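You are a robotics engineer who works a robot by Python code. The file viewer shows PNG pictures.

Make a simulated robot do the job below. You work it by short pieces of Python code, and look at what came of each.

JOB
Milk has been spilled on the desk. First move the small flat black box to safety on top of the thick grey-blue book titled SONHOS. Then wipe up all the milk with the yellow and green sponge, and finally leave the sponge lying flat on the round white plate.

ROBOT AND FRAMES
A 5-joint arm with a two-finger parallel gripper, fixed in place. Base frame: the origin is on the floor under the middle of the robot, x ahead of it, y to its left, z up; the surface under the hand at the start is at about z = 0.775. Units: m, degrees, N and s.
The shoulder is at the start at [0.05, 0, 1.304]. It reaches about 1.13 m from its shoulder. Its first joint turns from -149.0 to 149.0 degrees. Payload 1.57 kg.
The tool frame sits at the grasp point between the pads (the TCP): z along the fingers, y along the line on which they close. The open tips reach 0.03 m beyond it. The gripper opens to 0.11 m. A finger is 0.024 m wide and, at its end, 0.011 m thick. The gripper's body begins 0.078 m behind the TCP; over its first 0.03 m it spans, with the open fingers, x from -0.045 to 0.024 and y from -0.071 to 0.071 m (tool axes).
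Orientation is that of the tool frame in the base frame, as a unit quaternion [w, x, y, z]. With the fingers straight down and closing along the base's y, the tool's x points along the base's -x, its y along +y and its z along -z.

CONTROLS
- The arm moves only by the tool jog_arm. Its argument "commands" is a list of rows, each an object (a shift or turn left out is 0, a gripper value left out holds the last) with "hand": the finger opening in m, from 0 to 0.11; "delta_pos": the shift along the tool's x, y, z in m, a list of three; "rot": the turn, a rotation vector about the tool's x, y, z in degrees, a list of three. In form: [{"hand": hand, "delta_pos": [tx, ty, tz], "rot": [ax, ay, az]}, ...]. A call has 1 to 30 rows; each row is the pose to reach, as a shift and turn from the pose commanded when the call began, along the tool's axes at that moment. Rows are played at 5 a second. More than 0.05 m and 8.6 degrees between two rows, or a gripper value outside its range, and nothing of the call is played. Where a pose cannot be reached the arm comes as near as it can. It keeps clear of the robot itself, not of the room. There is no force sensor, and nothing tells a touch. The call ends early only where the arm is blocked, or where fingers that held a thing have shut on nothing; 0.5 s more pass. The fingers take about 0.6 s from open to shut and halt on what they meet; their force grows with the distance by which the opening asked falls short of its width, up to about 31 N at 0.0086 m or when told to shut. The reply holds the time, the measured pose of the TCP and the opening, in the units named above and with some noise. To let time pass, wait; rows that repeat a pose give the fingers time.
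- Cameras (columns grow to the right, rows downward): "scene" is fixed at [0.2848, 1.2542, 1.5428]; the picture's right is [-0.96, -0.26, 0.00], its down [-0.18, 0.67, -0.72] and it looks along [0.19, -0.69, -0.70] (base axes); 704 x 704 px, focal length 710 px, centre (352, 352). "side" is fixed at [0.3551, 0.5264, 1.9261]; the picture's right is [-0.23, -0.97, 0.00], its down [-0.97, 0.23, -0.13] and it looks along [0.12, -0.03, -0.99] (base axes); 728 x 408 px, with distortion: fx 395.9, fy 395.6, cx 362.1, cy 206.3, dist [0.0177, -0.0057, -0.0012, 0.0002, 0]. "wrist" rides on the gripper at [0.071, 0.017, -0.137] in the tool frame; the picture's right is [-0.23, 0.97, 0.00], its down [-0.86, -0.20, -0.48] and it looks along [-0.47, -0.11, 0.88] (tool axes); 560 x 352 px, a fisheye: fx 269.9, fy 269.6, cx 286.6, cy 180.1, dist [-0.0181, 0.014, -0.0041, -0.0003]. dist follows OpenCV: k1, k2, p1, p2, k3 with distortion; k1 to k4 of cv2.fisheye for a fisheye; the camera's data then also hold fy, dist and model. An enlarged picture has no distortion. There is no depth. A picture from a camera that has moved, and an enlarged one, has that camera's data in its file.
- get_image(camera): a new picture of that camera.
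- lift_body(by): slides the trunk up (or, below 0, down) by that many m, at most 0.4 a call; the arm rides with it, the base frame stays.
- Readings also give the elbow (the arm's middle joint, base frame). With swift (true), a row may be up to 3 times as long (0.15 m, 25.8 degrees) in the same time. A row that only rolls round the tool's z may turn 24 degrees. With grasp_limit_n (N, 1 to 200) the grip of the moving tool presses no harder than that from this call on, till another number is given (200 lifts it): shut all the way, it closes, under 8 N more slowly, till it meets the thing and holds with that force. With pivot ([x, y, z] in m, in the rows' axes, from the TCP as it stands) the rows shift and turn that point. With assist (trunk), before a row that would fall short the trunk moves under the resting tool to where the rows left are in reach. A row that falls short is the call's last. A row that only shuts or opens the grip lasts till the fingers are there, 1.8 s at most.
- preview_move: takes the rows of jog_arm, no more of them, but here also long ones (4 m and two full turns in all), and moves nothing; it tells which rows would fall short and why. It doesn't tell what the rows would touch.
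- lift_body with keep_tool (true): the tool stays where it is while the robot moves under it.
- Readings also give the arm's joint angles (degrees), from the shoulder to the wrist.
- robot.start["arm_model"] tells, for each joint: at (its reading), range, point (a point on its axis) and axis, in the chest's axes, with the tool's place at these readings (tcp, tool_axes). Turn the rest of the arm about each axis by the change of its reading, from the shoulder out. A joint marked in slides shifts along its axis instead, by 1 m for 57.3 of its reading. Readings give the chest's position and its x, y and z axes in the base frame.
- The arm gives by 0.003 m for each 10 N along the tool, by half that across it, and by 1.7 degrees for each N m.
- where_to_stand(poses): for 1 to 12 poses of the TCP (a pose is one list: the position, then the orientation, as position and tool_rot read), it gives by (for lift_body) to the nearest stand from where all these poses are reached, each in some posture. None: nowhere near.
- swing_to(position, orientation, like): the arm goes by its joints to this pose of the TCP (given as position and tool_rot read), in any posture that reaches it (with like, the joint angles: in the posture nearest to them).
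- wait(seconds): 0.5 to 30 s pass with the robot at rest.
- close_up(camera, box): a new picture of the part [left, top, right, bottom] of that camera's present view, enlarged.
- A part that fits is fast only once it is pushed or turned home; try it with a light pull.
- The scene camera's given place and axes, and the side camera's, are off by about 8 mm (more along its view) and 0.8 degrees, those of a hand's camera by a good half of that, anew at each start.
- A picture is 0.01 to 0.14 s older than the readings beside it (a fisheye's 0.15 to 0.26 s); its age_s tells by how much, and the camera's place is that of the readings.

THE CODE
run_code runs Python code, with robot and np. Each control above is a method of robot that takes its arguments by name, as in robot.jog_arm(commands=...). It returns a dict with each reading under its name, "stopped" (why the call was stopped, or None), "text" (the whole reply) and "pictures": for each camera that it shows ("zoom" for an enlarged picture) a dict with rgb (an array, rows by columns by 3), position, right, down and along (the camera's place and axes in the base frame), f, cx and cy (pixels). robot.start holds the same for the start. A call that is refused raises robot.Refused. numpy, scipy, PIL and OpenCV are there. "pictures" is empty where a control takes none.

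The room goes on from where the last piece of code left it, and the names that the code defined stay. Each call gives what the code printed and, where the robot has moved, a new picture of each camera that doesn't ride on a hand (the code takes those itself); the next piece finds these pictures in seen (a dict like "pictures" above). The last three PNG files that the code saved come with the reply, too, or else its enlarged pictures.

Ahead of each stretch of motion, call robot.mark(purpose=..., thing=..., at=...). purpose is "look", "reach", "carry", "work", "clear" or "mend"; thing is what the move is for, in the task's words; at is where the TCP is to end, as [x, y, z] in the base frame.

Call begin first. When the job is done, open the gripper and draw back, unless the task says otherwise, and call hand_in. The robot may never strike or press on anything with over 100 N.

Request:
begin()

```text
The code runs in /workdir/runs/start0.
time_s: 0.0
position: [0.6581, 0.1668, 1.0658]
tool_rot: [0.0, 0.0, 1.0, 0.0]
width: 0.11
joint angles: [-15.4, 0.0, 0.0, 6.4, 0.0, -90.0, 15.4]
elbow: [0.5617, 0.1422, 1.3037]
trunk travel left (down, up): [-0.799, 0.171]
chest position: [0.0006, 0.0003, 1.304]
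chest axes: [[1.0, 0.0, -0.0001], [0.0, 1.0, 0.0], [0.0001, 0.0, 1.0]]
at 0 s; pictures: scene, side
```

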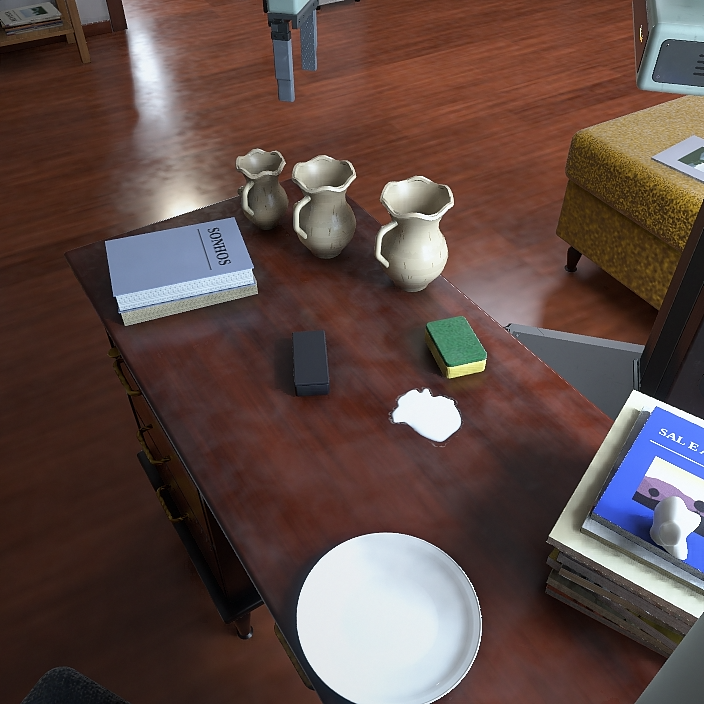

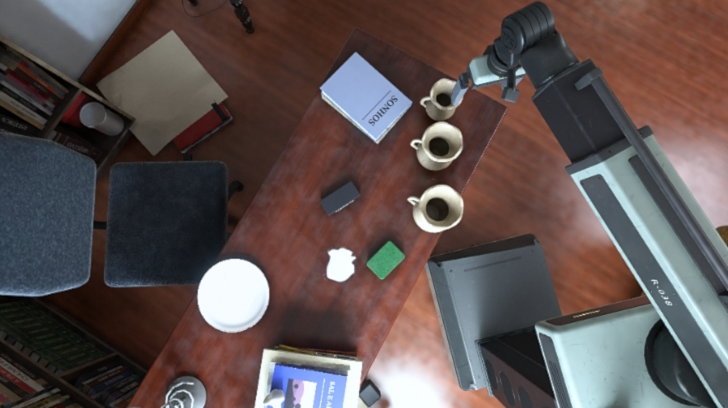

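```python
import pprint
s=robot.start
for k,v in s.items():
    if k!='pictures': print(k, v)
for k,v in s['pictures'].items():
    print(k,{a:b for a,b in v.items() if a!='rgb'})
from PIL import Image
r=robot.get_image(camera='wrist')
print({a:b for a,b in r['pictures']['wrist'].items() if a!='rgb'})
Image.fromarray(r['pictures']['wrist']['rgb']).save('w0.png')
W0=r['pictures']['wrist']
z1=robot.close_up(camera='scene',box=[270,270,510,510])['pictures']['zoom']
Image.fromarray(z1['rgb']).save('z1.png')
z2=robot.close_up(camera='side',box=[300,160,440,300])['pictures']['zoom']
Image.fromarray(z2['rgb']).save('z2.png')
print({a:b for a,b in z1.items() if a!='rgb'},z1['rgb'].shape)
print({a:b for a,b in z2.items() if a!='rgb'},z2['rgb'].shape)
```

```text
stopped None
text time_s: 0.0
position: [0.6581, 0.1668, 1.0658]
tool_rot: [0.0, 0.0, 1.0, 0.0]
width: 0.11
joint angles: [-15.4, 0.0, 0.0, 6.4, 0.0, -90.0, 15.4]
elbow: [0.5617, 0.1422, 1.3037]
trunk travel left (down, up): [-0.799, 0.171]
chest position: [0.0006, 0.0003, 1.304]
chest axes: [[1.0, 0.0, -0.0001], [0.0, 1.0, 0.0], [0.0001, 0.0, 1.0]]
time_s 0.0
position [0.6581, 0.1668, 1.0658]
tool_rot [0.0, 0.0, 1.0, 0.0]
width 0.11
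joint angles [-15.4, 0.0, 0.0, 6.4, 0.0, -90.0, 15.4]
elbow [0.5617, 0.1422, 1.3037]
trunk travel left (down, up) [-0.799, 0.171]
chest position [0.0006, 0.0003, 1.304]
chest axes [[1.0, 0.0, -0.0001], [0.0, 1.0, 0.0], [0.0001, 0.0, 1.0]]
arm_model {'at': [-15.38, 0.01, 0.0, 6.42, -0.01, -90.0, 15.38], 'range': [[-147.0, 147.0], [0.0, 0.0], [0.0, 0.0], [0.0, 22.0], [-164.0, 164.0], [-115.0, 115.0], [-172.0, 172.0]], 'point': [[0.0499, 0.0, -0.1098], [0.0499, 0.0, 0.0002], [0.4356, 0.1061, 0.0002], [0.5629, 0.1411, 0.0002], [0.5629, 0.1411, 0.0002], [0.6594, 0.1676, 0.0002], [0.6594, 0.1676, -0.0648]], 'axis': [[0.0001, 0.0, -1.0], [0.0, 0.0, 0.0], [0.0, 0.0, 0.0], [0.9642, 0.2652, 0.0001], [0.9642, 0.2652, 0.0001], [0.2652, -0.9642, 0.0001], [0.0001, -0.0001, -1.0]], 'slides': [False, False, False, True, False, False, False], 'tcp': [0.6594, 0.1676, -0.2378], 'tool_axes': [[-1.0, -0.0001, -0.0001], [-0.0001, 1.0, -0.0001], [0.0001, -0.0001, -1.0]]}
scene {'position': array([0.2848, 1.2542, 1.5428]), 'right': array([-0.9649, -0.2627,  0.    ]), 'down': array([-0.1835,  0.6738, -0.7157]), 'along': array([ 0.188 , -0.6906, -0.6984]), 'f': 709.7, 'cx': 352.0, 'cy': 352.0, 'age_s': 0.09}
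wrist {'position': array([0.5893, 0.1855, 1.2015]), 'right': array([2.263e-01, 9.741e-01, 8.000e-04]), 'down': array([ 0.8548, -0.199 ,  0.4791]), 'along': array([ 0.4669, -0.1077, -0.8778]), 'f': 269.9, 'cx': 286.6, 'cy': 180.1, 'fy': 269.6, 'dist': array([-0.0181,  0.014 , -0.0041, -0.0003]), 'model': 'fisheye', 'age_s': 0.2}
side {'position': array([0.3551, 0.5264, 1.9261]), 'right': array([-0.2302, -0.9732,  0.    ]), 'down': array([-0.9652,  0.2283, -0.1275]), 'along': array([ 0.1241, -0.0293, -0.9918]), 'f': 395.9, 'cx': 362.1, 'cy': 206.3, 'fy': 395.6, 'dist': array([ 0.0177, -0.0057, -0.0012,  0.0002,  0.    ]), 'model': 'radial', 'age_s': 0.095}
{'position': array([0.5893, 0.1855, 1.2015]), 'right': array([2.263e-01, 9.741e-01, 8.000e-04]), 'down': array([ 0.8548, -0.199 ,  0.4791]), 'along': array([ 0.4669, -0.1077, -0.8778]), 'f': 269.9, 'cx': 286.6, 'cy': 180.1, 'fy': 269.6, 'dist': array([-0.0181,  0.014 , -0.0041, -0.0003]), 'model': 'fisheye', 'age_s': 0.2}
{'position': array([0.2848, 1.2542, 1.5428]), 'right': array([-0.9649, -0.2627,  0.    ]), 'down': array([-0.1835,  0.6738, -0.7157]), 'along': array([ 0.188 , -0.6906, -0.6984]), 'f': 2081.8, 'cx': 240.5, 'cy': 240.5, 'age_s': 0.09} (704, 704, 3)
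{'position': array([0.3551, 0.5264, 1.9261]), 'right': array([-0.2302, -0.9732,  0.    ]), 'down': array([-0.9652,  0.2283, -0.1275]), 'along': array([ 0.1241, -0.0293, -0.9918]), 'f': 1155.8, 'cx': 340.9, 'cy': 135.0, 'age_s': 0.095} (409, 728, 3)
at 0 s; pictures: w0.png, z1.png, z2.png
```

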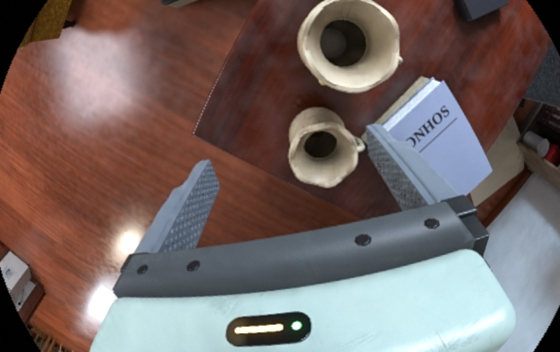

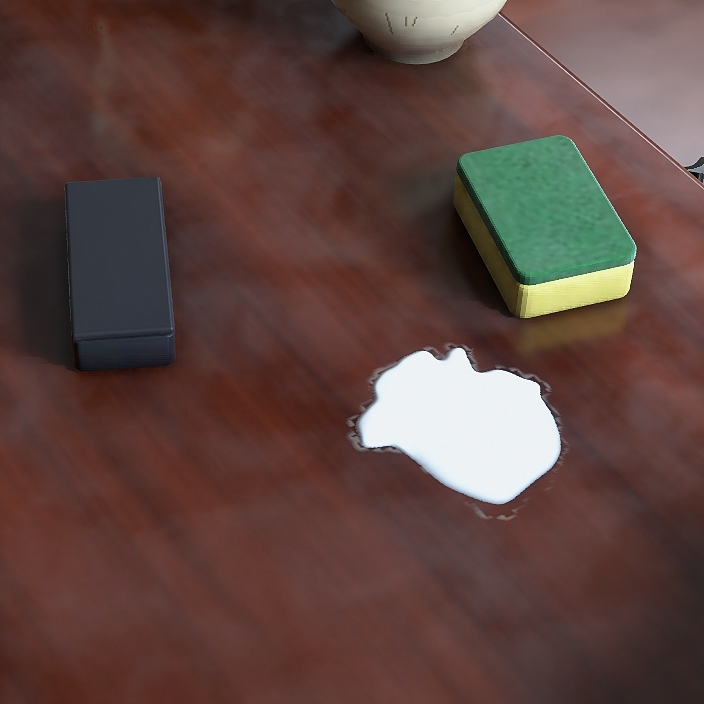

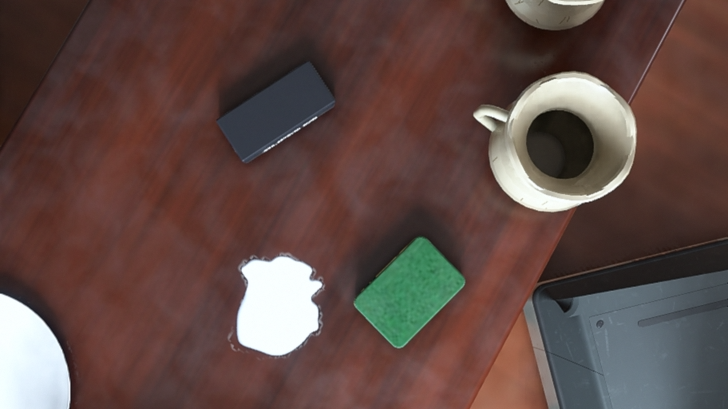

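```python
import cv2
from scipy.spatial.transform import Rotation as Rot
def ray(c,u,v):
    f=c['f'];fy=c.get('fy',f)
    K=np.array([[f,0,c['cx']],[0,fy,c['cy']],[0,0,1.]])
    p=np.array([[[u,v]]],float)
    if c.get('model')=='fisheye': x,y=cv2.fisheye.undistortPoints(p,K,np.array(c['dist']))[0,0]
    elif c.get('model')=='radial': x,y=cv2.undistortPoints(p,K,np.array(c['dist']))[0,0]
    else: x,y=(u-c['cx'])/f,(v-c['cy'])/fy
    d=np.array(c['along'])+x*np.array(c['right'])+y*np.array(c['down'])
    return np.array(c['position'],float),d/np.linalg.norm(d)
def onz(c,u,v,z):
    o,d=ray(c,u,v); return o+d*(z-o[2])/d[2]
def tri(*obs):
    A=np.zeros((3,3));b=np.zeros(3);R=[ray(*o) for o in obs]
    for o,d in R:
        M=np.eye(3)-np.outer(d,d);A+=M;b+=M@o
    p=np.linalg.solve(A,b)
    return p,[float(np.linalg.norm(np.cross(p-o,d))) for o,d in R]
def proj(c,P):
    P=np.atleast_2d(np.array(P,float))-np.array(c['position'])
    X=np.stack([P@c['right'],P@c['down'],P@c['along']],1)
    f=c['f'];fy=c.get('fy',f)
    K=np.array([[f,0,c['cx']],[0,fy,c['cy']],[0,0,1.]])
    if c.get('model')=='fisheye': return cv2.fisheye.projectPoints(X[None],np.zeros(3),np.zeros(3),K,np.array(c['dist']))[0][0]
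    D=np.array(c['dist']) if c.get('model')=='radial' else np.zeros(5)
    return cv2.projectPoints(X,np.zeros(3),np.zeros(3),K,D)[0][:,0]
def zoom(cam,box,name):
    z=robot.close_up(camera=cam,box=box)['pictures']['zoom']
    Image.fromarray(z['rgb']).save(name); return z
np.set_printoptions(precision=4,suppress=True)
bS=zoom('scene',[252,303,372,423],'bS.png')
bT=zoom('side',[280,165,401,233],'bT.png')
```

```text
at 0 s; pictures: bS.png, bT.png
```

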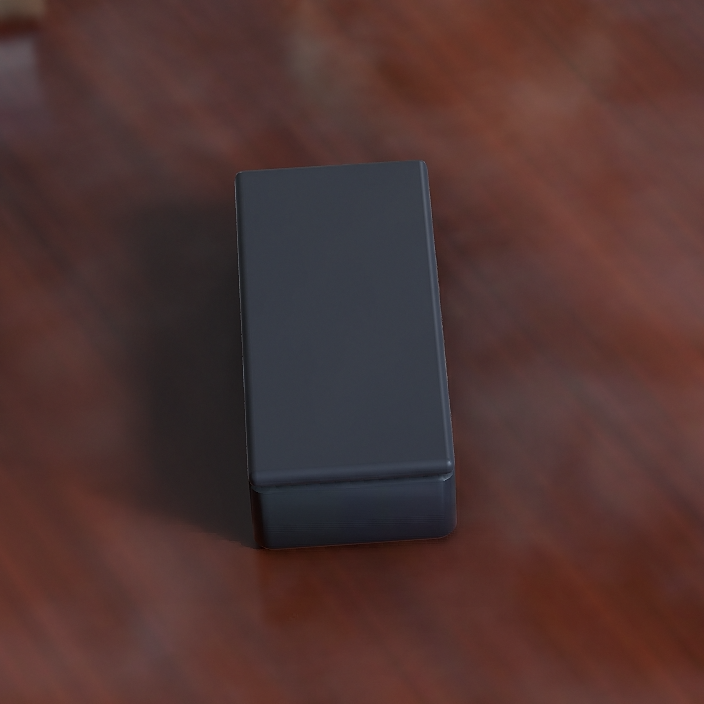

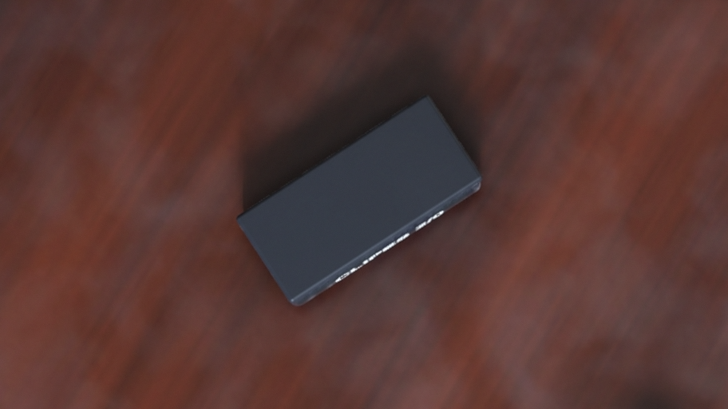

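```python
kS=zoom('scene',[90,180,280,370],'kS.png')
kT=zoom('side',[270,42,466,152],'kT.png')
kW=zoom('wrist',[340,60,540,210],'kW.png')
print({a:b for a,b in kW.items() if a!='rgb'})
```

```text
{'position': array([0.5893, 0.1855, 1.2015]), 'right': array([0.2263, 0.9741, 0.0008]), 'down': array([ 0.8548, -0.199 ,  0.4791]), 'along': array([ 0.4669, -0.1077, -0.8778]), 'f': 409.2, 'cx': -82.5, 'cy': 398.4, 'age_s': 0.2}
at 0 s; pictures: kS.png, kT.png, kW.png
```

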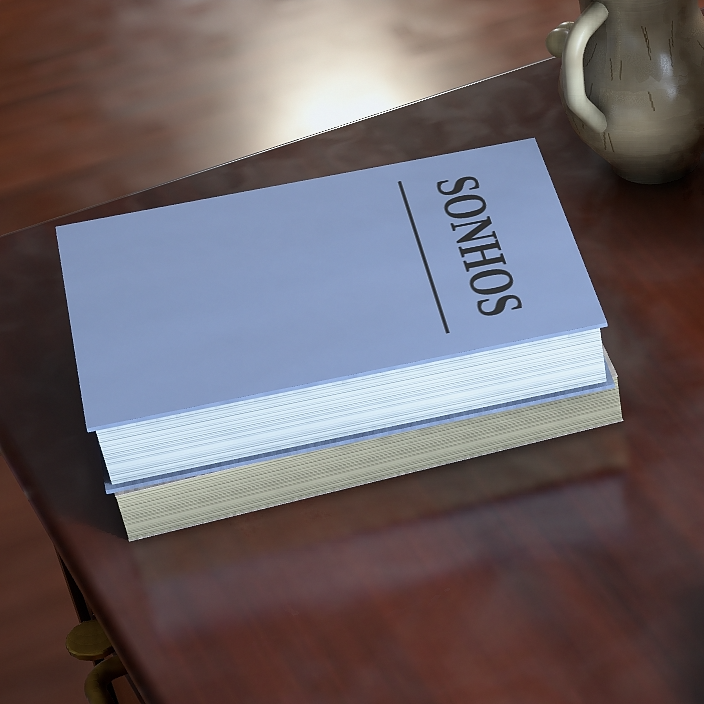

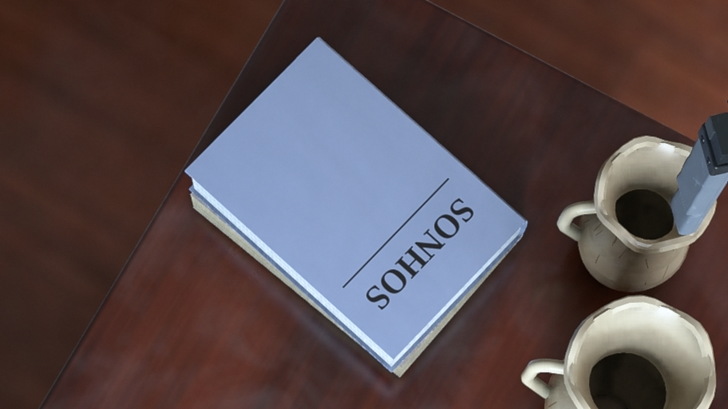

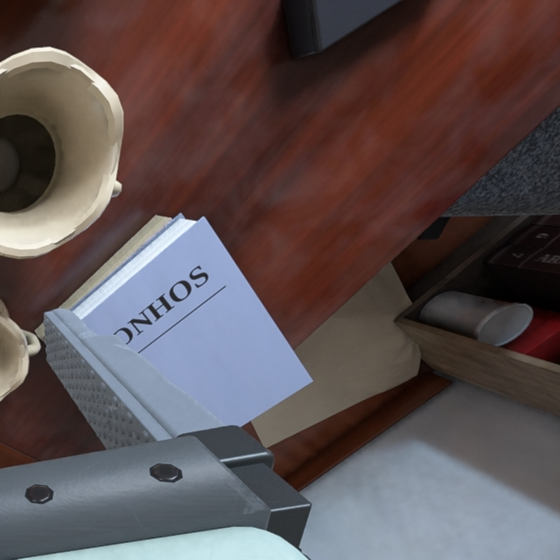

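```python
sS=zoom('scene',[397,288,517,408],'sS.png')
sT=zoom('side',[305,228,426,296],'sT.png')
mS=zoom('scene',[367,357,487,477],'mS.png')
```

```text
at 0 s; pictures: sS.png, sT.png, mS.png
```

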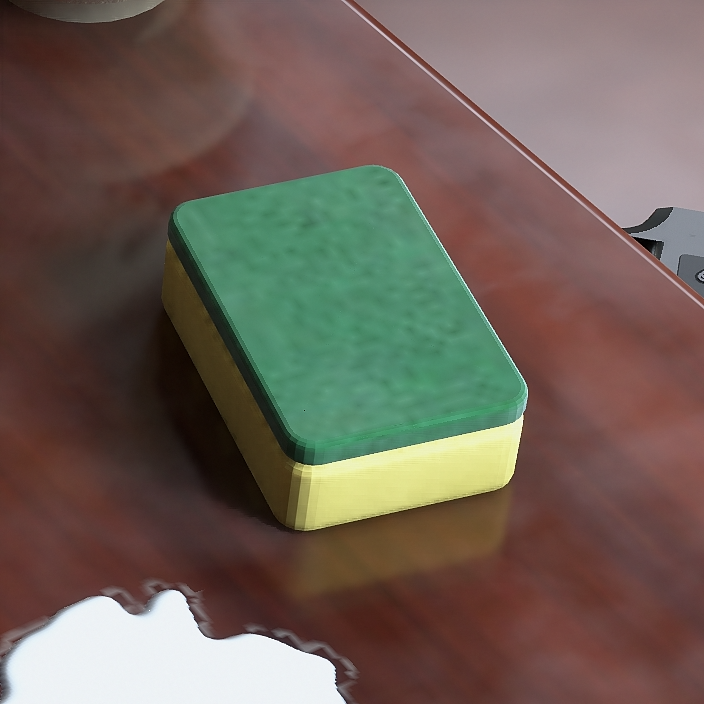

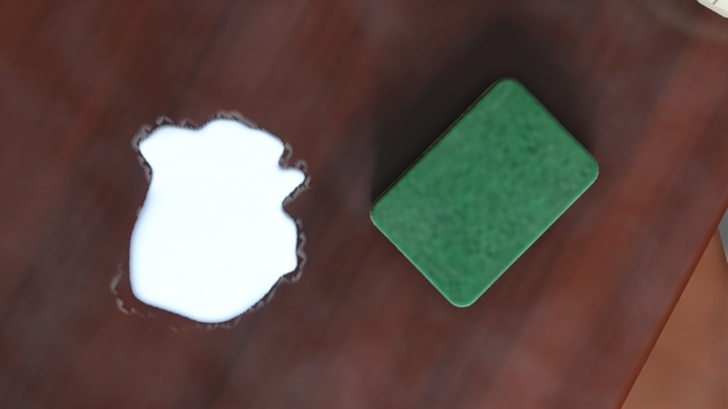

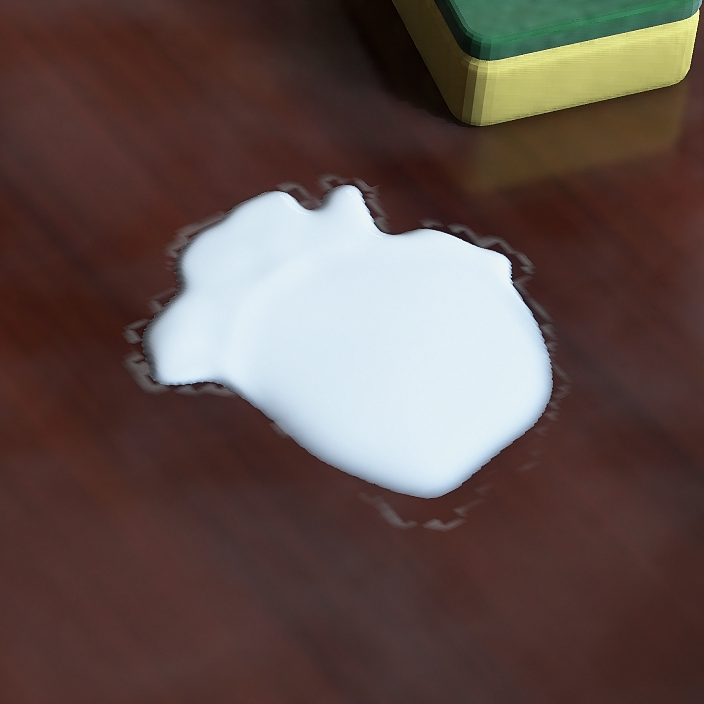

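```python
pS=zoom('scene',[285,494,495,704],'pS.png')
pT=zoom('side',[153,250,313,340],'pT.png')
oT=zoom('side',[130,268,380,408],'oT.png')
```

```text
at 0 s; pictures: pS.png, pT.png, oT.png
```

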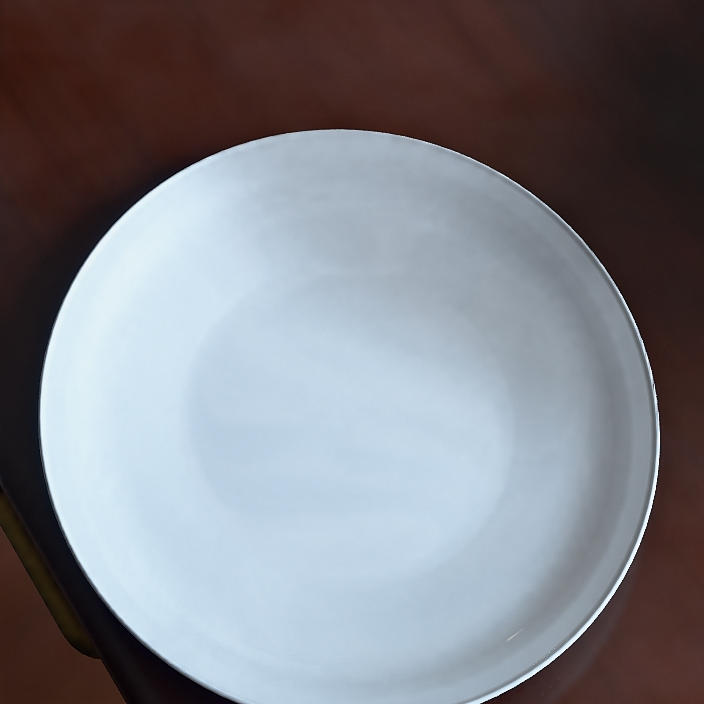

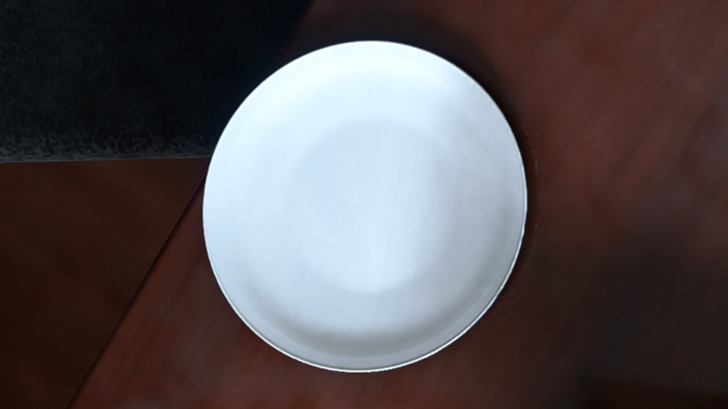

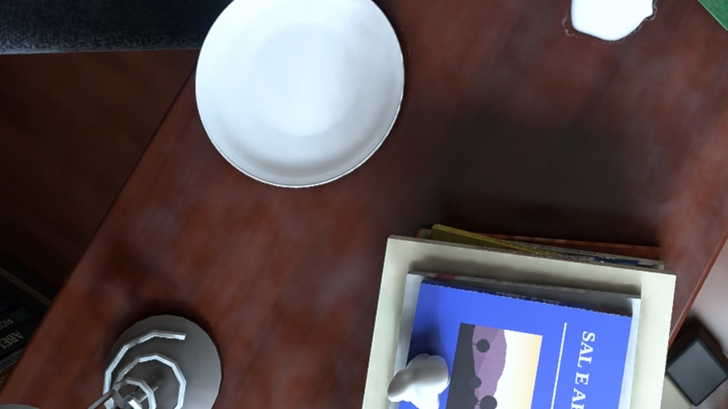

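```python
pairs={
'box_farL':((bS,236,172),(bT,430,96)),
'box_farR':((bS,426,160),(bT,481,176)),
'box_nearL':((bS,249,475),(bT,237,218)),
'box_nearR':((bS,453,463),(bT,291,301)),
'bk1':((kS,56,226),(kT,318,37)),
'bk2':((kS,535,138),(kT,527,221)),
'bk3':((kS,607,324),(kT,392,363),(kW,203,217)),
'bk4':((kS,86,429),(kT,185,171),(kW,313,381)),
'line1':((kS,400,181),(kT,449,178)),
'line2':((kS,447,333),(kT,343,287),(kW,226,285)),
'bklow':((kS,623,421),(kT,400,377)),
'milk_tip':((mS,347,186),(sT,304,176)),
'milk_c':((mS,510,260),(sT,295,270)),
'milk_d':((mS,160,382),(sT,140,146)),
'sp_farL':((sS,177,206),(sT,508,78)),
'sp_farR':((sS,390,167),(sT,598,168)),
'sp_nearR':((sS,523,394),(sT,463,306)),
'sp_nearL':((sS,300,441),(sT,371,213)),
}
for k,v in pairs.items():
    p,e=tri(*v[:2]); print(k,p,np.round(e,4), tri(*v) if len(v)>2 else '')
print('on table')
for k in ['bklow','milk_tip','milk_c','milk_d']:
    print(k,[onz(*o,0.775) for o in pairs[k]])
```

```text
box_farL [0.5785 0.5068 0.8049] [0.0045 0.0045] 
box_farR [0.533  0.4916 0.807 ] [0.0028 0.0028] 
box_nearL [0.5412 0.6095 0.8058] [0.0038 0.0038] 
box_nearR [0.4956 0.5929 0.806 ] [0.0028 0.0028] 
bk1 [0.9408 0.41   0.8394] [0.0052 0.0052] 
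bk2 [0.7567 0.2876 0.8407] [0.0052 0.0052] 
bk3 [0.6711 0.4154 0.8423] [0.0056 0.0056] (array([0.6731, 0.4108, 0.8353]), [0.006881311693345008, 0.006007532222489864, 0.0030660844594841584])
bk4 [0.8574 0.5354 0.8387] [0.005 0.005] (array([0.8586, 0.5335, 0.834 ]), [0.006619826601916847, 0.003928009224938169, 0.0030219645656858235])
line1 [0.8037 0.3378 0.8411] [0.0049 0.0049] 
line2 [0.7375 0.4375 0.8406] [0.0047 0.0047] (array([0.7378, 0.435 , 0.836 ]), [0.006656441766092006, 0.003421952789870194, 0.0036945133340161025])
bklow [0.6751 0.405  0.7791] [0.0043 0.0043] 
milk_tip [0.3622 0.5453 0.7801] [0.0032 0.0032] 
milk_c [0.3195 0.5594 0.7805] [0.0027 0.0027] 
milk_d [0.3937 0.6186 0.7789] [0.0027 0.0027] 
sp_farL [0.3838 0.4417 0.814 ] [0.0026 0.0026] 
sp_farR [0.3331 0.4108 0.8131] [0.002 0.002] 
sp_nearR [0.287  0.4868 0.8129] [0.0028 0.0028] 
sp_nearL [0.338  0.5183 0.8133] [0.0028 0.0028] 
on table
bklow [array([0.6818, 0.4003, 0.775 ]), array([0.6719, 0.4037, 0.775 ])]
milk_tip [array([0.3659, 0.5409, 0.775 ]), array([0.3591, 0.545 , 0.775 ])]
milk_c [array([0.3224, 0.5548, 0.775 ]), array([0.3167, 0.5594, 0.775 ])]
milk_d [array([0.397 , 0.6156, 0.775 ]), array([0.3912, 0.6185, 0.775 ])]
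at 0 s; pictures: none, as the robot has not moved
```

```python
fS=zoom('scene',[232,0,352,120],'fS.png')
fT=zoom('side',[420,48,541,116],'fT.png')
fW=zoom('wrist',[110,80,500,325],'fW.png')
print({a:b for a,b in fW.items() if a!='rgb'})
tcp=np.array(robot.start['position'])
for c in (fS,fT,fW):
    print(proj(c,[tcp+[sx*0.012,sy*yy,-0.03] for sy in (1,-1) for yy in (0.055,0.066) for sx in (1,-1)]).round(0).tolist())
```

```text
{'position': array([0.5893, 0.1855, 1.2015]), 'right': array([0.2263, 0.9741, 0.0008]), 'down': array([ 0.8548, -0.199 ,  0.4791]), 'along': array([ 0.4669, -0.1077, -0.8778]), 'f': 269.6, 'cx': 238.5, 'cy': 240.0, 'age_s': 0.2}
[[337.0, 591.0], [420.0, 601.0], [323.0, 608.0], [407.0, 619.0], [459.0, 429.0], [537.0, 438.0], [470.0, 414.0], [548.0, 423.0]]
[[228.0, 283.0], [244.0, 341.0], [201.0, 290.0], [217.0, 347.0], [499.0, 222.0], [516.0, 279.0], [526.0, 215.0], [543.0, 272.0]]
[[319.0, 214.0], [316.0, 179.0], [336.0, 210.0], [333.0, 175.0], [163.0, 246.0], [150.0, 216.0], [148.0, 249.0], [135.0, 219.0]]
at 0 s; pictures: fS.png, fT.png, fW.png
```

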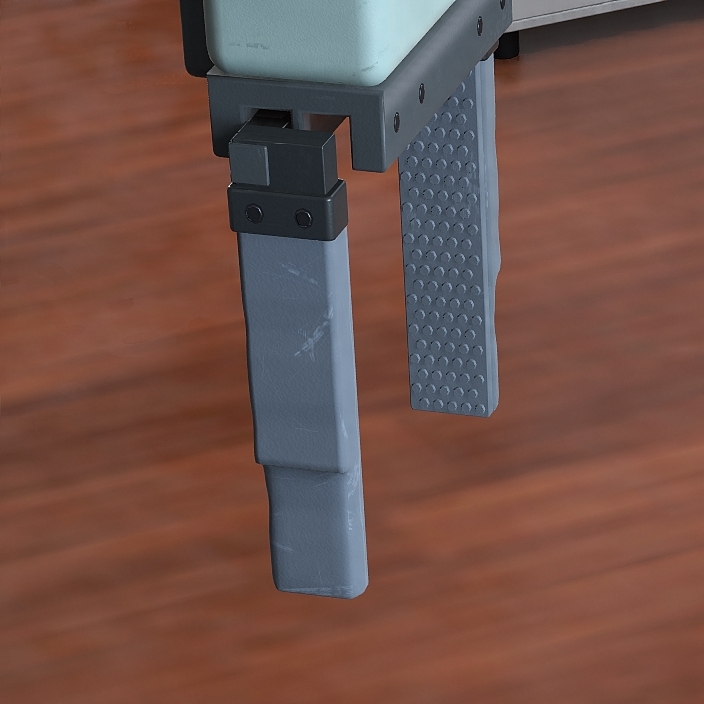

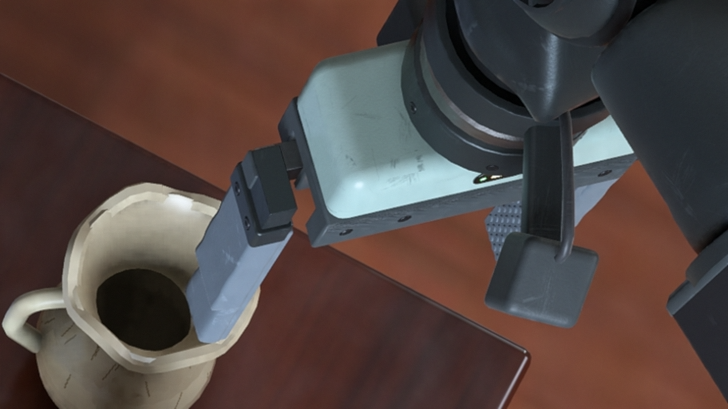

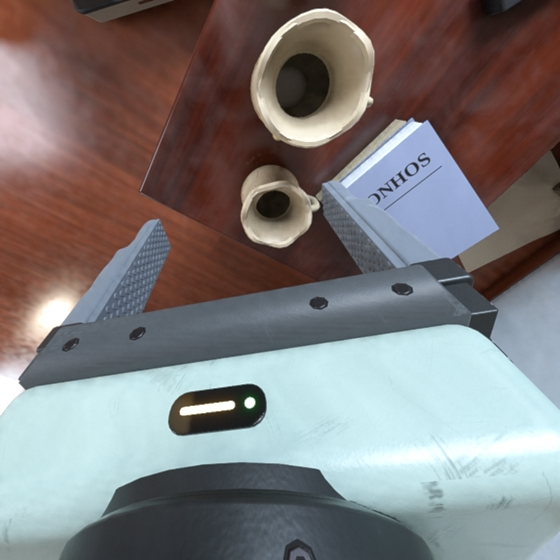

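```python
from scipy.optimize import least_squares
def camid(c):
    p=np.array(c['position'])
    if np.linalg.norm(p-[0.2848,1.2542,1.5428])<1e-3: return 0
    if np.linalg.norm(p-[0.3551,0.5264,1.9261])<1e-3: return 1
    return 2
def corr(c,X=None):
    X=CAL if X is None else X
    x=X[6*camid(c):6*camid(c)+6]
    A=np.stack([c['right'],c['down'],c['along']],1)
    B=A@Rot.from_rotvec(x[3:]).as_matrix()
    d={k:v for k,v in c.items()}
    d['position']=np.array(c['position'])+A@x[:3]
    d['right'],d['down'],d['along']=B.T
    return d
tcp0=np.array([0.6590,0.1672,1.066])
known=[(fS,411,408,tcp0+[0.012,-0.055,-0.03]),(fS,488,417,tcp0+[-0.012,-0.055,-0.03]),
(fS,274,590,tcp0+[0.012,0.066,-0.03]),(fS,358,600,tcp0+[-0.012,0.066,-0.03]),
(fT,185,289,tcp0+[0.012,0.066,-0.03]),(fT,200,345,tcp0+[-0.012,0.066,-0.03]),
(fW,322,184,tcp0+[-0.012,0.055,-0.03]),(fW,170,248,tcp0+[0.012,-0.055,-0.03]),(fW,158,219,tcp0+[-0.012,-0.055,-0.03])]
pairs['deskcorner']=((fT,528,352),(fW,141,191))
ztab={'bklow':0,'milk_tip':0.001,'milk_c':0.001,'milk_d':0.001,'deskcorner':0}
levels=[['bk1','bk2','bk3','bk4','line1','line2']]
loose={'sp_farL','sp_farR','sp_nearR','sp_nearL','milk_tip','milk_c','milk_d','box_farL','box_farR','box_nearL','box_nearR','deskcorner'}
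def bundle():
    global CAL,PTS,ZT
    names=list(pairs)
    P0=np.array([tri(*pairs[n])[0] for n in names])
    def err(c,u,v,P,X):
        cc=corr(c,X);o,d=ray(cc,u,v);e=(P-o)-d*((P-o)@d);return np.array([e@cc['right'],e@cc['down'],e@cc['along']])
    def res(x):
        X=x[:18];zt=x[18];P=x[19:].reshape(-1,3);r=[]
        sg=np.array([.005,.005,.009,.008,.008,.008])
        r+=list(X/np.concatenate([sg,sg,sg*.55]))
        r.append((zt-0.775)/0.003)
        for c,u,v,Q in known: r+=list(err(c,u,v,Q,X)/0.0012)
        for i,n in enumerate(names):
            for c,u,v in pairs[n]: r+=list(err(c,u,v,P[i],X)/(0.0012 if (n in loose or camid(c)==2) else 0.0005))
            if n in ztab: r.append((P[i,2]-zt-ztab[n])/0.001)
        for L in levels:
            zz=np.array([P[names.index(n),2] for n in L]); r+=list((zz-zz.mean())/0.0007)
        return np.array(r)
    s=least_squares(res,np.concatenate([np.zeros(18),[0.775],P0.ravel()]),x_scale=0.005)
    CAL=s.x[:18];ZT=s.x[18];PTS=dict(zip(names,s.x[19:].reshape(-1,3)))
    sd=np.sqrt(np.diag(np.linalg.inv(s.jac.T@s.jac)))
    print('cost',s.cost,len(s.fun),'zt',ZT,sd[18]);print(CAL.reshape(3,6))
    for i,n in enumerate(names): print(n,PTS[n],sd[19+3*i:22+3*i])
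bundle()
```

```text
cost 17.395909849755313 180 zt 0.7737226308860309 0.0017764164400387412
[[ 0.0029  0.0012  0.0103 -0.0007  0.0054  0.0066]
 [ 0.0047 -0.0044 -0.0014 -0.0039 -0.0002  0.0032]
 [-0.0032 -0.0009 -0.0052 -0.0011 -0.0021 -0.0016]]
box_farL [0.5745 0.5013 0.7997] [0.0016 0.0021 0.0026]
box_farR [0.529  0.4862 0.8014] [0.0016 0.0021 0.0026]
box_nearL [0.5376 0.6047 0.8015] [0.0018 0.0025 0.0027]
box_nearR [0.492  0.5883 0.8014] [0.0019 0.0024 0.0027]
bk1 [0.9356 0.4024 0.8355] [0.0019 0.0017 0.0017]
bk2 [0.7518 0.2803 0.8352] [0.0011 0.0013 0.0016]
bk3 [0.6674 0.4081 0.8356] [0.001  0.0014 0.0015]
bk4 [0.8527 0.5285 0.8354] [0.0017 0.0019 0.0016]
line1 [0.7991 0.3303 0.8356] [0.0013 0.0013 0.0016]
line2 [0.7331 0.4309 0.8356] [0.0012 0.0015 0.0015]
bklow [0.6707 0.3986 0.7737] [0.0012 0.0016 0.0018]
milk_tip [0.3583 0.5413 0.7747] [0.0021 0.0024 0.002 ]
milk_c [0.3156 0.5557 0.7747] [0.0023 0.0025 0.002 ]
milk_d [0.3902 0.6148 0.7746] [0.0022 0.0026 0.002 ]
sp_farL [0.3794 0.4367 0.807 ] [0.0019 0.0022 0.0026]
sp_farR [0.3284 0.4057 0.8056] [0.002  0.0022 0.0027]
sp_nearR [0.2826 0.4826 0.806 ] [0.0023 0.0024 0.0027]
sp_nearL [0.3339 0.5141 0.807 ] [0.0022 0.0024 0.0027]
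deskcorner [ 0.6894 -0.0092  0.7738] [0.0015 0.0019 0.002 ]
at 0 s; pictures: none, as the robot has not moved
```

```python
ZT=0.7745
def height(c,bot,top):
    cc=corr(c);B=onz(cc,*bot,ZT)
    zs=np.arange(0,0.4,0.0002);e=np.linalg.norm(proj(cc,B+zs[:,None]*[0,0,1])-top,axis=1);return zs[e.argmin()],e.min(),B
print('box h',height(bS,(356,544),(351,470)))
print('sponge h',height(sS,(410,511),(418,421)))
bx=np.array([PTS[k] for k in ['box_farL','box_farR','box_nearR','box_nearL']])
bc=bx.mean(0);bl=(bx[2]+bx[3]-bx[0]-bx[1])/2;bw=(bx[0]+bx[3]-bx[1]-bx[2])/2
print('box',bc,np.linalg.norm(bl),np.linalg.norm(bw),np.degrees(np.arctan2(bl[1],bl[0])),np.degrees(np.arctan2(bw[1],bw[0])))
bk=np.array([PTS[k] for k in ['bk1','bk2','bk3','bk4']]);print('book',bk.mean(0),np.degrees(np.arctan2(*(bk[0]-bk[1])[1::-1])),np.hypot(*(bk.mean(0)[:2]-[0.05,0])))
def contour(mask):
    cs,_=cv2.findContours(mask.astype(np.uint8),cv2.RETR_EXTERNAL,cv2.CHAIN_APPROX_NONE);return max(cs,key=cv2.contourArea)[:,0].astype(float)
def toworld(c,pts,z):
    cc=corr(c);return np.array([onz(cc,u,v,z) for u,v in pts])
im=sT['rgb'].astype(int)
g=contour((im[...,1]>im[...,0]+15)&(im[...,1]>im[...,2]+5))
G=toworld(sT,g,0.8065);print('sponge',cv2.minAreaRect((G[:,:2]*1000).astype(np.float32)))
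m=contour(im.min(2)>170);M=toworld(sT,m,ZT);print('milk',M.min(0),M.max(0),cv2.minAreaRect((M[:,:2]*1000).astype(np.float32)))
# plate rim
a=contour(pT['rgb'].astype(int)[...,2]>120);b=contour(pS['rgb'].astype(int)[...,2]>95);b=b[b[:,1]<700]
def circ(P):
    A=np.c_[2*P[:,:2],np.ones(len(P))];s=np.linalg.lstsq(A,(P[:,:2]**2).sum(1),rcond=None)[0];r=np.sqrt(s[2]+s[0]**2+s[1]**2);return s[:2],r,np.std(np.hypot(*(P[:,:2]-s[:2]).T))
for z in (0.785,0.79,0.795,0.8,0.805,0.81): print(z,circ(toworld(pT,a[::5],z)),circ(toworld(pS,b[::5],z)))
ia=[(372,117),(290,205),(365,292),(455,200),(312,143),(310,265),(430,265)];ib=[(188,425),(514,435),(350,274),(350,582),(232,318),(470,535)]
for z in (0.775,0.78,0.785,0.79): print(z,circ(toworld(pT,ia,z)),circ(toworld(pS,ib,z)))
S0=robot.start['pictures']['scene'];T0=robot.start['pictures']['side']
for n,p,q in [('jug1',(261,161),(445,93)),('jug2',(324,172),(443,142)),('jug3',(417,196),(442,206)),('stackcorner',(634,391),(362,361)),('stackcorner2',(547,541),(264,349)),('fig',(675,505),(277,396))]:
    print(n,tri((corr(S0),*p),(corr(T0),*q)))
```

```text
box h (np.float64(0.026600000000000002), np.float64(0.7213508106756569), array([0.5144, 0.5965, 0.7745]))
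sponge h (np.float64(0.0318), np.float64(6.603808449030738), array([0.3052, 0.499 , 0.7745]))
box [0.5333 0.5451 0.801 ] 0.10918791103434634 0.04821629846402817 109.80932667594665 19.010253937297012
book [0.8019 0.4048 0.8354] 33.584521058457916 0.8539228781763745
sponge ((331.22314453125, 460.176513671875), (64.71382904052734, 95.13397979736328), 30.900390625)
milk [0.3006 0.5415 0.7745] [0.3961 0.6329 0.7745] ((347.2355651855469, 586.685302734375), (79.6092529296875, 95.94109344482422), 72.46345520019531)
0.785 (array([0.3356, 0.9013]), np.float64(0.10096090620978145), np.float64(0.00023999575463785815)) (array([0.3362, 0.8919]), np.float64(0.10082104967227654), np.float64(0.00021982047549339872))
0.79 (array([0.3357, 0.8996]), np.float64(0.10051929111446663), np.float64(0.00023894598446403057)) (array([0.3358, 0.8943]), np.float64(0.1001486855659619), np.float64(0.0002183545177590277))
0.795 (array([0.3358, 0.8979]), np.float64(0.10007767601914141), np.float64(0.00023789621429020957)) (array([0.3355, 0.8967]), np.float64(0.09947632145964855), np.float64(0.00021688856002465703))
0.8 (array([0.3359, 0.8963]), np.float64(0.09963606092381626), np.float64(0.0002368464441163863)) (array([0.3351, 0.899 ]), np.float64(0.09880395735333815), np.float64(0.00021542260229028825))
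0.805 (array([0.336 , 0.8946]), np.float64(0.09919444582849507), np.float64(0.00023579667394255902)) (array([0.3348, 0.9014]), np.float64(0.09813159324702118), np.float64(0.00021395664455591112))
0.81 (array([0.3361, 0.8929]), np.float64(0.09875283073316947), np.float64(0.00023474690376873932)) (array([0.3344, 0.9038]), np.float64(0.09745922914070718), np.float64(0.0002124906868215404))
0.775 (array([0.3347, 0.8997]), np.float64(0.053261208836302414), np.float64(0.0009693192824037669)) (array([0.3346, 0.8938]), np.float64(0.052943341317199424), np.float64(0.0005598047673996914))
0.78 (array([0.3349, 0.8981]), np.float64(0.05303025834029953), np.float64(0.0009651161339219643)) (array([0.3343, 0.8961]), np.float64(0.05259491542443472), np.float64(0.0005561206312834704))
0.785 (array([0.335 , 0.8965]), np.float64(0.05279930784428774), np.float64(0.0009609129854401197)) (array([0.334 , 0.8985]), np.float64(0.05224648953166235), np.float64(0.0005524364951673553))
0.79 (array([0.3351, 0.8948]), np.float64(0.05256835734827749), np.float64(0.0009567098369582675)) (array([0.3336, 0.9008]), np.float64(0.051898063638901426), np.float64(0.0005487523590511632))
jug1 (array([0.7262, 0.2031, 0.9064]), [0.00232058697739301, 0.0023205869773932084])
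jug2 (array([0.5941, 0.2496, 0.9296]), [0.000517222985105188, 0.0005172229851052528])
jug3 (array([0.4311, 0.2969, 0.9385]), [0.0008424939817800863, 0.0008424939817800838])
stackcorner (array([0.0996, 0.5835, 0.8857]), [0.0015098500554955245, 0.001509850055495529])
stackcorner2 (array([0.1874, 0.8195, 0.8807]), [0.000566996125579678, 0.0005669961255796484])
fig (array([0.0835, 0.7925, 0.9478]), [0.002933997135670435, 0.002933997135670425])
at 0 s; pictures: none, as the robot has not moved
```

```python
RD=Rot.from_matrix(np.diag([-1.,1,-1]))
def ori(yaw,lean=0.):
    # lean>0: fingers point toward the tool's +x (camera side)
    return Rot.from_euler('z',yaw,degrees=True)*RD*Rot.from_euler('y',lean,degrees=True)
def quat(R):
    x,y,z,w=R.as_quat();return [w,x,y,z]
def unq(q): return Rot.from_quat([q[1],q[2],q[3],q[0]])
CP=np.array([0.6590,0.1672,1.066]);CR=ori(0)
def mkrows(poses,P=None,R=None):
    P=CP if P is None else P;R=CR if R is None else R
    rows=[]
    for p,r,h in poses:
        d={'delta_pos':[float(x) for x in R.inv().apply(np.array(p)-P)],'rot':[float(x) for x in (R.inv()*r).as_rotvec(degrees=True)]}
        if h is not None: d['hand']=float(h)
        rows.append(d)
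    return rows
print(robot.preview_move(commands=mkrows([([0.56,0.46,1.03],ori(-60),None),([0.5333,0.5451,0.9],ori(-70.5),None),([0.5333,0.5451,0.812],ori(-70.5),None),([0.5333,0.5451,0.92],ori(-70.5),None),([0.802,0.405,0.875],ori(-57),None)]))['text'])
for name,p,R in [('box',[0.5333,0.5451,0.812],ori(-70.5)),('book',[0.802,0.405,0.875],ori(-57)),('spA',[0.331,0.460,0.815],ori(-59.1,10)),('plA',[0.335,0.897,0.82],ori(-96,10)),('spB',[0.331,0.460,0.815],ori(-59.1,-14)),('plB',[0.335,0.897,0.82],ori(40,-14)),('pl0',[0.335,0.897,0.82],ori(-59,0))]:
    print(name,robot.where_to_stand(poses=[list(p)+quat(R)])['text'])
    print('   ',robot.preview_move(commands=mkrows([(p,R,None)]))['text'])
```

```text
would fall short: row 1, 2, 3, 4, 5 (row 1: the arm can't take that pose from this posture; short by 0.289 m and 55.0 degrees; no clear posture reaches the last pose from here; with assist the robot looks for a place from which the rows are in reach)
box by: None
    would fall short: row 1 (row 1: the arm can't take that pose from this posture; short by 0.471 m and 70.0 degrees; no clear posture reaches the last pose from here; with assist the robot looks for a place from which the rows are in reach)
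book by: None
    would fall short: row 1 (row 1: the arm can't take that pose from this posture; short by 0.336 m and 57.0 degrees; no clear posture reaches the last pose from here; with assist the robot looks for a place from which the rows are in reach)
spA by: None
    would fall short: row 1 (row 1: the arm can't take that pose from this posture; short by 0.504 m and 59.0 degrees; no clear posture reaches the last pose from here; with assist the robot looks for a place from which the rows are in reach)
plA by: None
    would fall short: row 1 (row 1: the arm can't take that pose from this posture; short by 0.831 m and 96.0 degrees; no clear posture reaches the last pose from here; with assist the robot looks for a place from which the rows are in reach)
spB by: None
    would fall short: row 1 (row 1: the arm can't take that pose from this posture; short by 0.504 m and 60.0 degrees; no clear posture reaches the last pose from here; with assist the robot looks for a place from which the rows are in reach)
plB by: None
    would fall short: row 1 (row 1: the arm can't take that pose from this posture; short by 0.831 m and 42.0 degrees; no clear posture reaches the last pose from here; with assist the robot looks for a place from which the rows are in reach)
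pl0 by: None
    would fall short: row 1 (row 1: the arm can't take that pose from this posture; short by 0.831 m and 59.0 degrees; no clear posture reaches the last pose from here; with assist the robot looks for a place from which the rows are in reach)
at 0 s; pictures: scene, side
```

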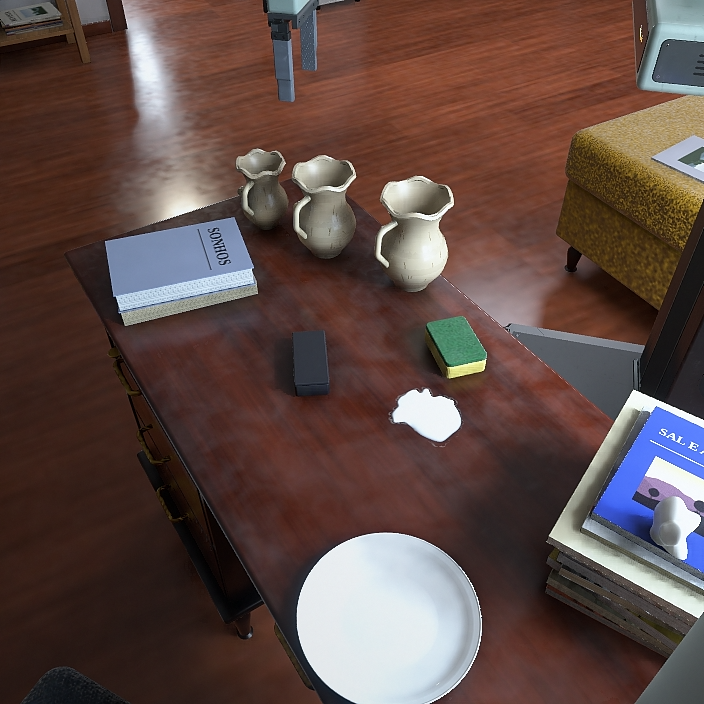

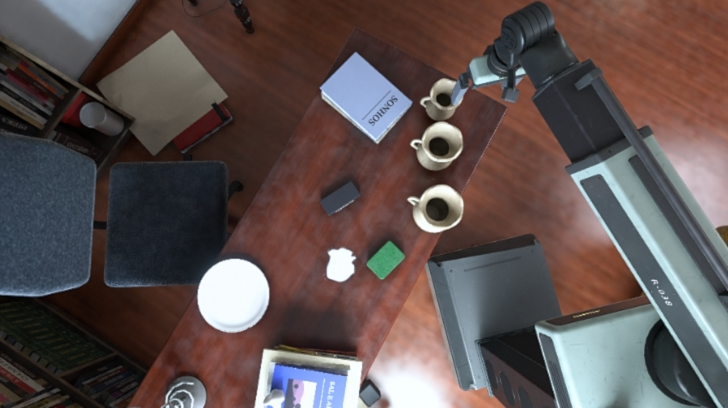

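```python
def pv(name,poses,**k):
    try: print(name,'->',robot.preview_move(commands=mkrows(poses),**k)['text'])
    except Exception as e: print(name,'EXC',e)
pv('level',[([0.5333,0.5451,1.066],ori(0),None)])
pv('level yaw',[([0.5333,0.5451,1.066],ori(-70.5),None)])
pv('level yaw2',[([0.5333,0.5451,1.066],ori(109.5),None)])
for dz in (0.001,0.003,0.01,0.02,0.03,0.05,0.08,0.15):
    pv('dz-%g'%dz,[(CP-[0,0,dz],ori(0),None)])
pv('steps',[(CP-[0,0,0.01*i],ori(0),None) for i in range(1,26)])
pv('steps assist',[(CP-[0,0,0.01*i],ori(0),None) for i in range(1,26)],assist='trunk')
print(robot.where_to_stand(poses=[list(CP)+quat(ori(0))]))
for dz in (0.01,0.02,0.05,0.1,0.2,0.25):
    print(dz,robot.where_to_stand(poses=[list(CP-[0,0,dz])+quat(ori(0))])['text'])
print([m for m in dir(robot) if not m.startswith('_')])
```

```text
level -> every row is in reach
level yaw -> every row is in reach
level yaw2 -> every row is in reach
dz-0.001 -> every row is in reach
dz-0.003 -> every row is in reach
dz-0.01 -> would fall short: row 1 (row 1: the arm can't take that pose from this posture; short by 0.01 m and 0.0 degrees; no clear posture reaches the last pose from here; with assist the robot looks for a place from which the rows are in reach)
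dz-0.02 -> would fall short: row 1 (row 1: the arm can't take that pose from this posture; short by 0.02 m and 0.0 degrees; no clear posture reaches the last pose from here; with assist the robot looks for a place from which the rows are in reach)
dz-0.03 -> would fall short: row 1 (row 1: the arm can't take that pose from this posture; short by 0.03 m and 0.0 degrees; no clear posture reaches the last pose from here; with assist the robot looks for a place from which the rows are in reach)
dz-0.05 -> would fall short: row 1 (row 1: the arm can't take that pose from this posture; short by 0.05 m and 0.0 degrees; the last pose is in reach with the trunk moved by -0.05 m; with assist the robot looks for a place from which the rows are in reach)
dz-0.08 -> would fall short: row 1 (row 1: the arm can't take that pose from this posture; short by 0.08 m and 0.0 degrees; no clear posture reaches the last pose from here; with assist the robot looks for a place from which the rows are in reach)
dz-0.15 -> would fall short: row 1 (row 1: the arm can't take that pose from this posture; short by 0.15 m and 0.0 degrees; the last pose is in reach with the trunk moved by -0.15 m; with assist the robot looks for a place from which the rows are in reach)
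steps -> would fall short: row 1, 2, 3, 4, 5, 6, 7, 8, 9, 10, 11, 12, 13, 14, 15, 16, 17, 18, 19, 20, 21, 22, 23, 24, 25 (row 1: the arm can't take that pose from this posture; short by 0.01 m and 0.0 degrees; the last pose is in reach with the trunk moved by -0.25 m; with assist the robot looks for a place from which the rows are in reach)
steps assist -> would fall short: row 1, 2, 3, 4, 5, 6, 7, 8, 9, 10, 11, 12, 13, 14, 15, 16, 17, 18, 19, 20, 21, 22, 23, 24, 25 (row 1: the arm can't take that pose from this posture; short by 0.01 m and 0.0 degrees; the last pose is in reach with the trunk moved by -0.25 m; with assist the robot looks for a place from which the rows are in reach)
{'stopped': None, 'text': 'by: 0.0', 'by': 0.0, 'pictures': {}}
0.01 by: None
0.02 by: None
0.05 by: None
0.1 by: -0.1
0.2 by: -0.2
0.25 by: None
['Refused', 'start']
at 0 s; pictures: scene, side
```

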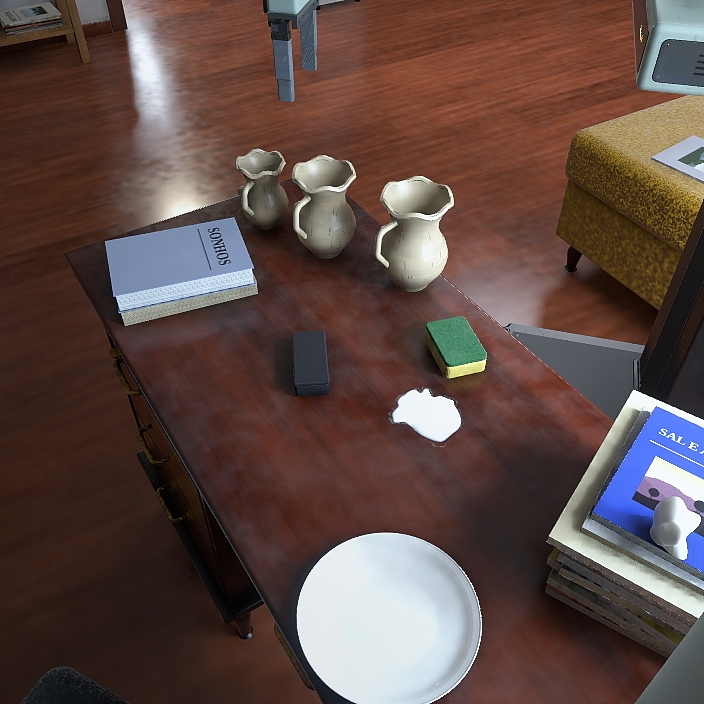

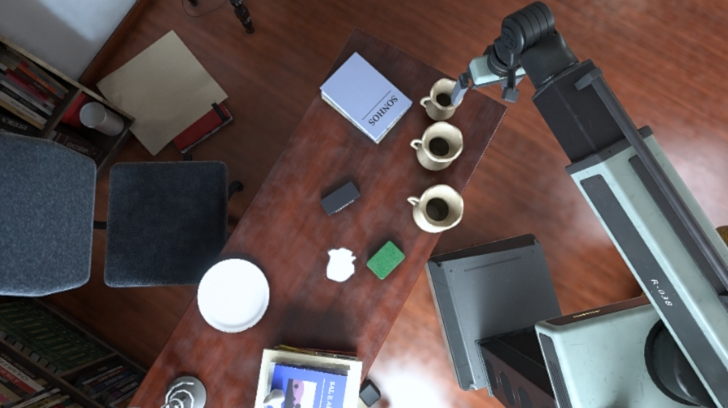

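```python
LW=0.238
def lv(x,y,yaw,lean=0): return (np.array([x,y,1.066+LW*(1-np.cos(np.radians(lean)))]),ori(yaw,lean),None)
def wr(x,y,yaw,lean):
    w=np.array([x,y,0])-LW*ori(yaw,lean).apply([0,0,1]);return round(float(np.hypot(w[0]-0.0499,w[1])),4),round(float(np.degrees(np.arctan2(w[1],w[0]-0.0499))-yaw),1)
for a in [(0.802,0.405,-57,0),(0.331,0.46,-59.1,0),(0.331,0.46,-59.1,9),(0.331,0.46,-59.1,10),(0.331,0.46,-59.1,12),(0.331,0.46,-59.1,-14),(0.335,0.897,-59,0),(0.335,0.897,-90,10),(0.335,0.897,-96,10),(0.335,0.897,-96,9),(0.335,0.897,30,-14),(0.335,0.897,45,-12)]:
    pv(str(a)+str(wr(*a)),[lv(0.5333,0.5451,-70),lv(*a)])
for r in (0.50,0.51,0.515,0.52,0.9,0.905,0.91,0.92):
    pv('r%g'%r,[lv(0.0499+r*0.7071,r*0.7071,0)])
```

```text
(0.802, 0.405, -57, 0)(0.8542, 85.3) -> every row is in reach
(0.331, 0.46, -59.1, 0)(0.5391, 117.7) -> every row is in reach
(0.331, 0.46, -59.1, 9)(0.5228, 114.1) -> every row is in reach
(0.331, 0.46, -59.1, 10)(0.5212, 113.6) -> every row is in reach
(0.331, 0.46, -59.1, 12)(0.518, 112.8) -> would fall short: row 2 (row 2: joint 2 at its end (1 is at the shoulder); short by 0.006 m and 0.0 degrees; no clear posture reaches the last pose from here; it does with the tool turned by [-14.0, 3.0, 2.0] degrees about the base axes; with assist the robot looks for a place from which the rows are in reach)
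(0.331, 0.46, -59.1, -14)(0.5681, 122.8) -> every row is in reach
(0.335, 0.897, -59, 0)(0.9412, 131.4) -> would fall short: row 2 (row 2: joint 2 at its end (1 is at the shoulder); short by 0.068 m and 2.0 degrees; no clear posture reaches the last pose from here; with assist the robot looks for a place from which the rows are in reach)
(0.335, 0.897, -90, 10)(0.9019, 161.6) -> would fall short: row 2 (row 2: joint 2 at its end (1 is at the shoulder); short by 0.011 m and 0.0 degrees; no clear posture reaches the last pose from here; with assist the robot looks for a place from which the rows are in reach)
(0.335, 0.897, -96, 10)(0.9008, 167.8) -> would fall short: row 2 (row 2: joint 2 at its end (1 is at the shoulder); short by 0.008 m and 0.0 degrees; no clear posture reaches the last pose from here; with assist the robot looks for a place from which the rows are in reach)
(0.335, 0.897, -96, 9)(0.9048, 167.9) -> would fall short: row 2 (row 2: joint 2 at its end (1 is at the shoulder); short by 0.013 m and 1.0 degrees; no clear posture reaches the last pose from here; with assist the robot looks for a place from which the rows are in reach)
(0.335, 0.897, 30, -14)(0.8995, 44.8) -> would fall short: row 2 (row 2: the arm can't take that pose from this posture; short by 0.191 m and 48.0 degrees; no clear posture reaches the last pose from here; with assist the robot looks for a place from which the rows are in reach)
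(0.335, 0.897, 45, -12)(0.8976, 28.8) -> every row is in reach
r0.5 -> would fall short: row 1 (row 1: joint 2 at its end (1 is at the shoulder); short by 0.091 m and 0.0 degrees; no clear posture reaches the last pose from here; with assist the robot looks for a place from which the rows are in reach)
r0.51 -> would fall short: row 1 (row 1: joint 2 at its end (1 is at the shoulder); short by 0.065 m and 0.0 degrees; no clear posture reaches the last pose from here; with assist the robot looks for a place from which the rows are in reach)
r0.515 -> would fall short: row 1 (row 1: joint 2 at its end (1 is at the shoulder); short by 0.045 m and 0.0 degrees; no clear posture reaches the last pose from here; with assist the robot looks for a place from which the rows are in reach)
r0.52 -> every row is in reach
r0.9 -> would fall short: row 1 (row 1: joint 2 at its end (1 is at the shoulder); short by 0.004 m and 0.0 degrees; no clear posture reaches the last pose from here; with assist the robot looks for a place from which the rows are in reach)
r0.905 -> would fall short: row 1 (row 1: joint 2 at its end (1 is at the shoulder); short by 0.011 m and 0.0 degrees; no clear posture reaches the last pose from here; with assist the robot looks for a place from which the rows are in reach)
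r0.91 -> would fall short: row 1 (row 1: joint 2 at its end (1 is at the shoulder); short by 0.017 m and 0.0 degrees; no clear posture reaches the last pose from here; with assist the robot looks for a place from which the rows are in reach)
r0.92 -> would fall short: row 1 (row 1: joint 2 at its end (1 is at the shoulder); short by 0.031 m and 0.0 degrees; no clear posture reaches the last pose from here; with assist the robot looks for a place from which the rows are in reach)
at 0 s; pictures: scene, side
```

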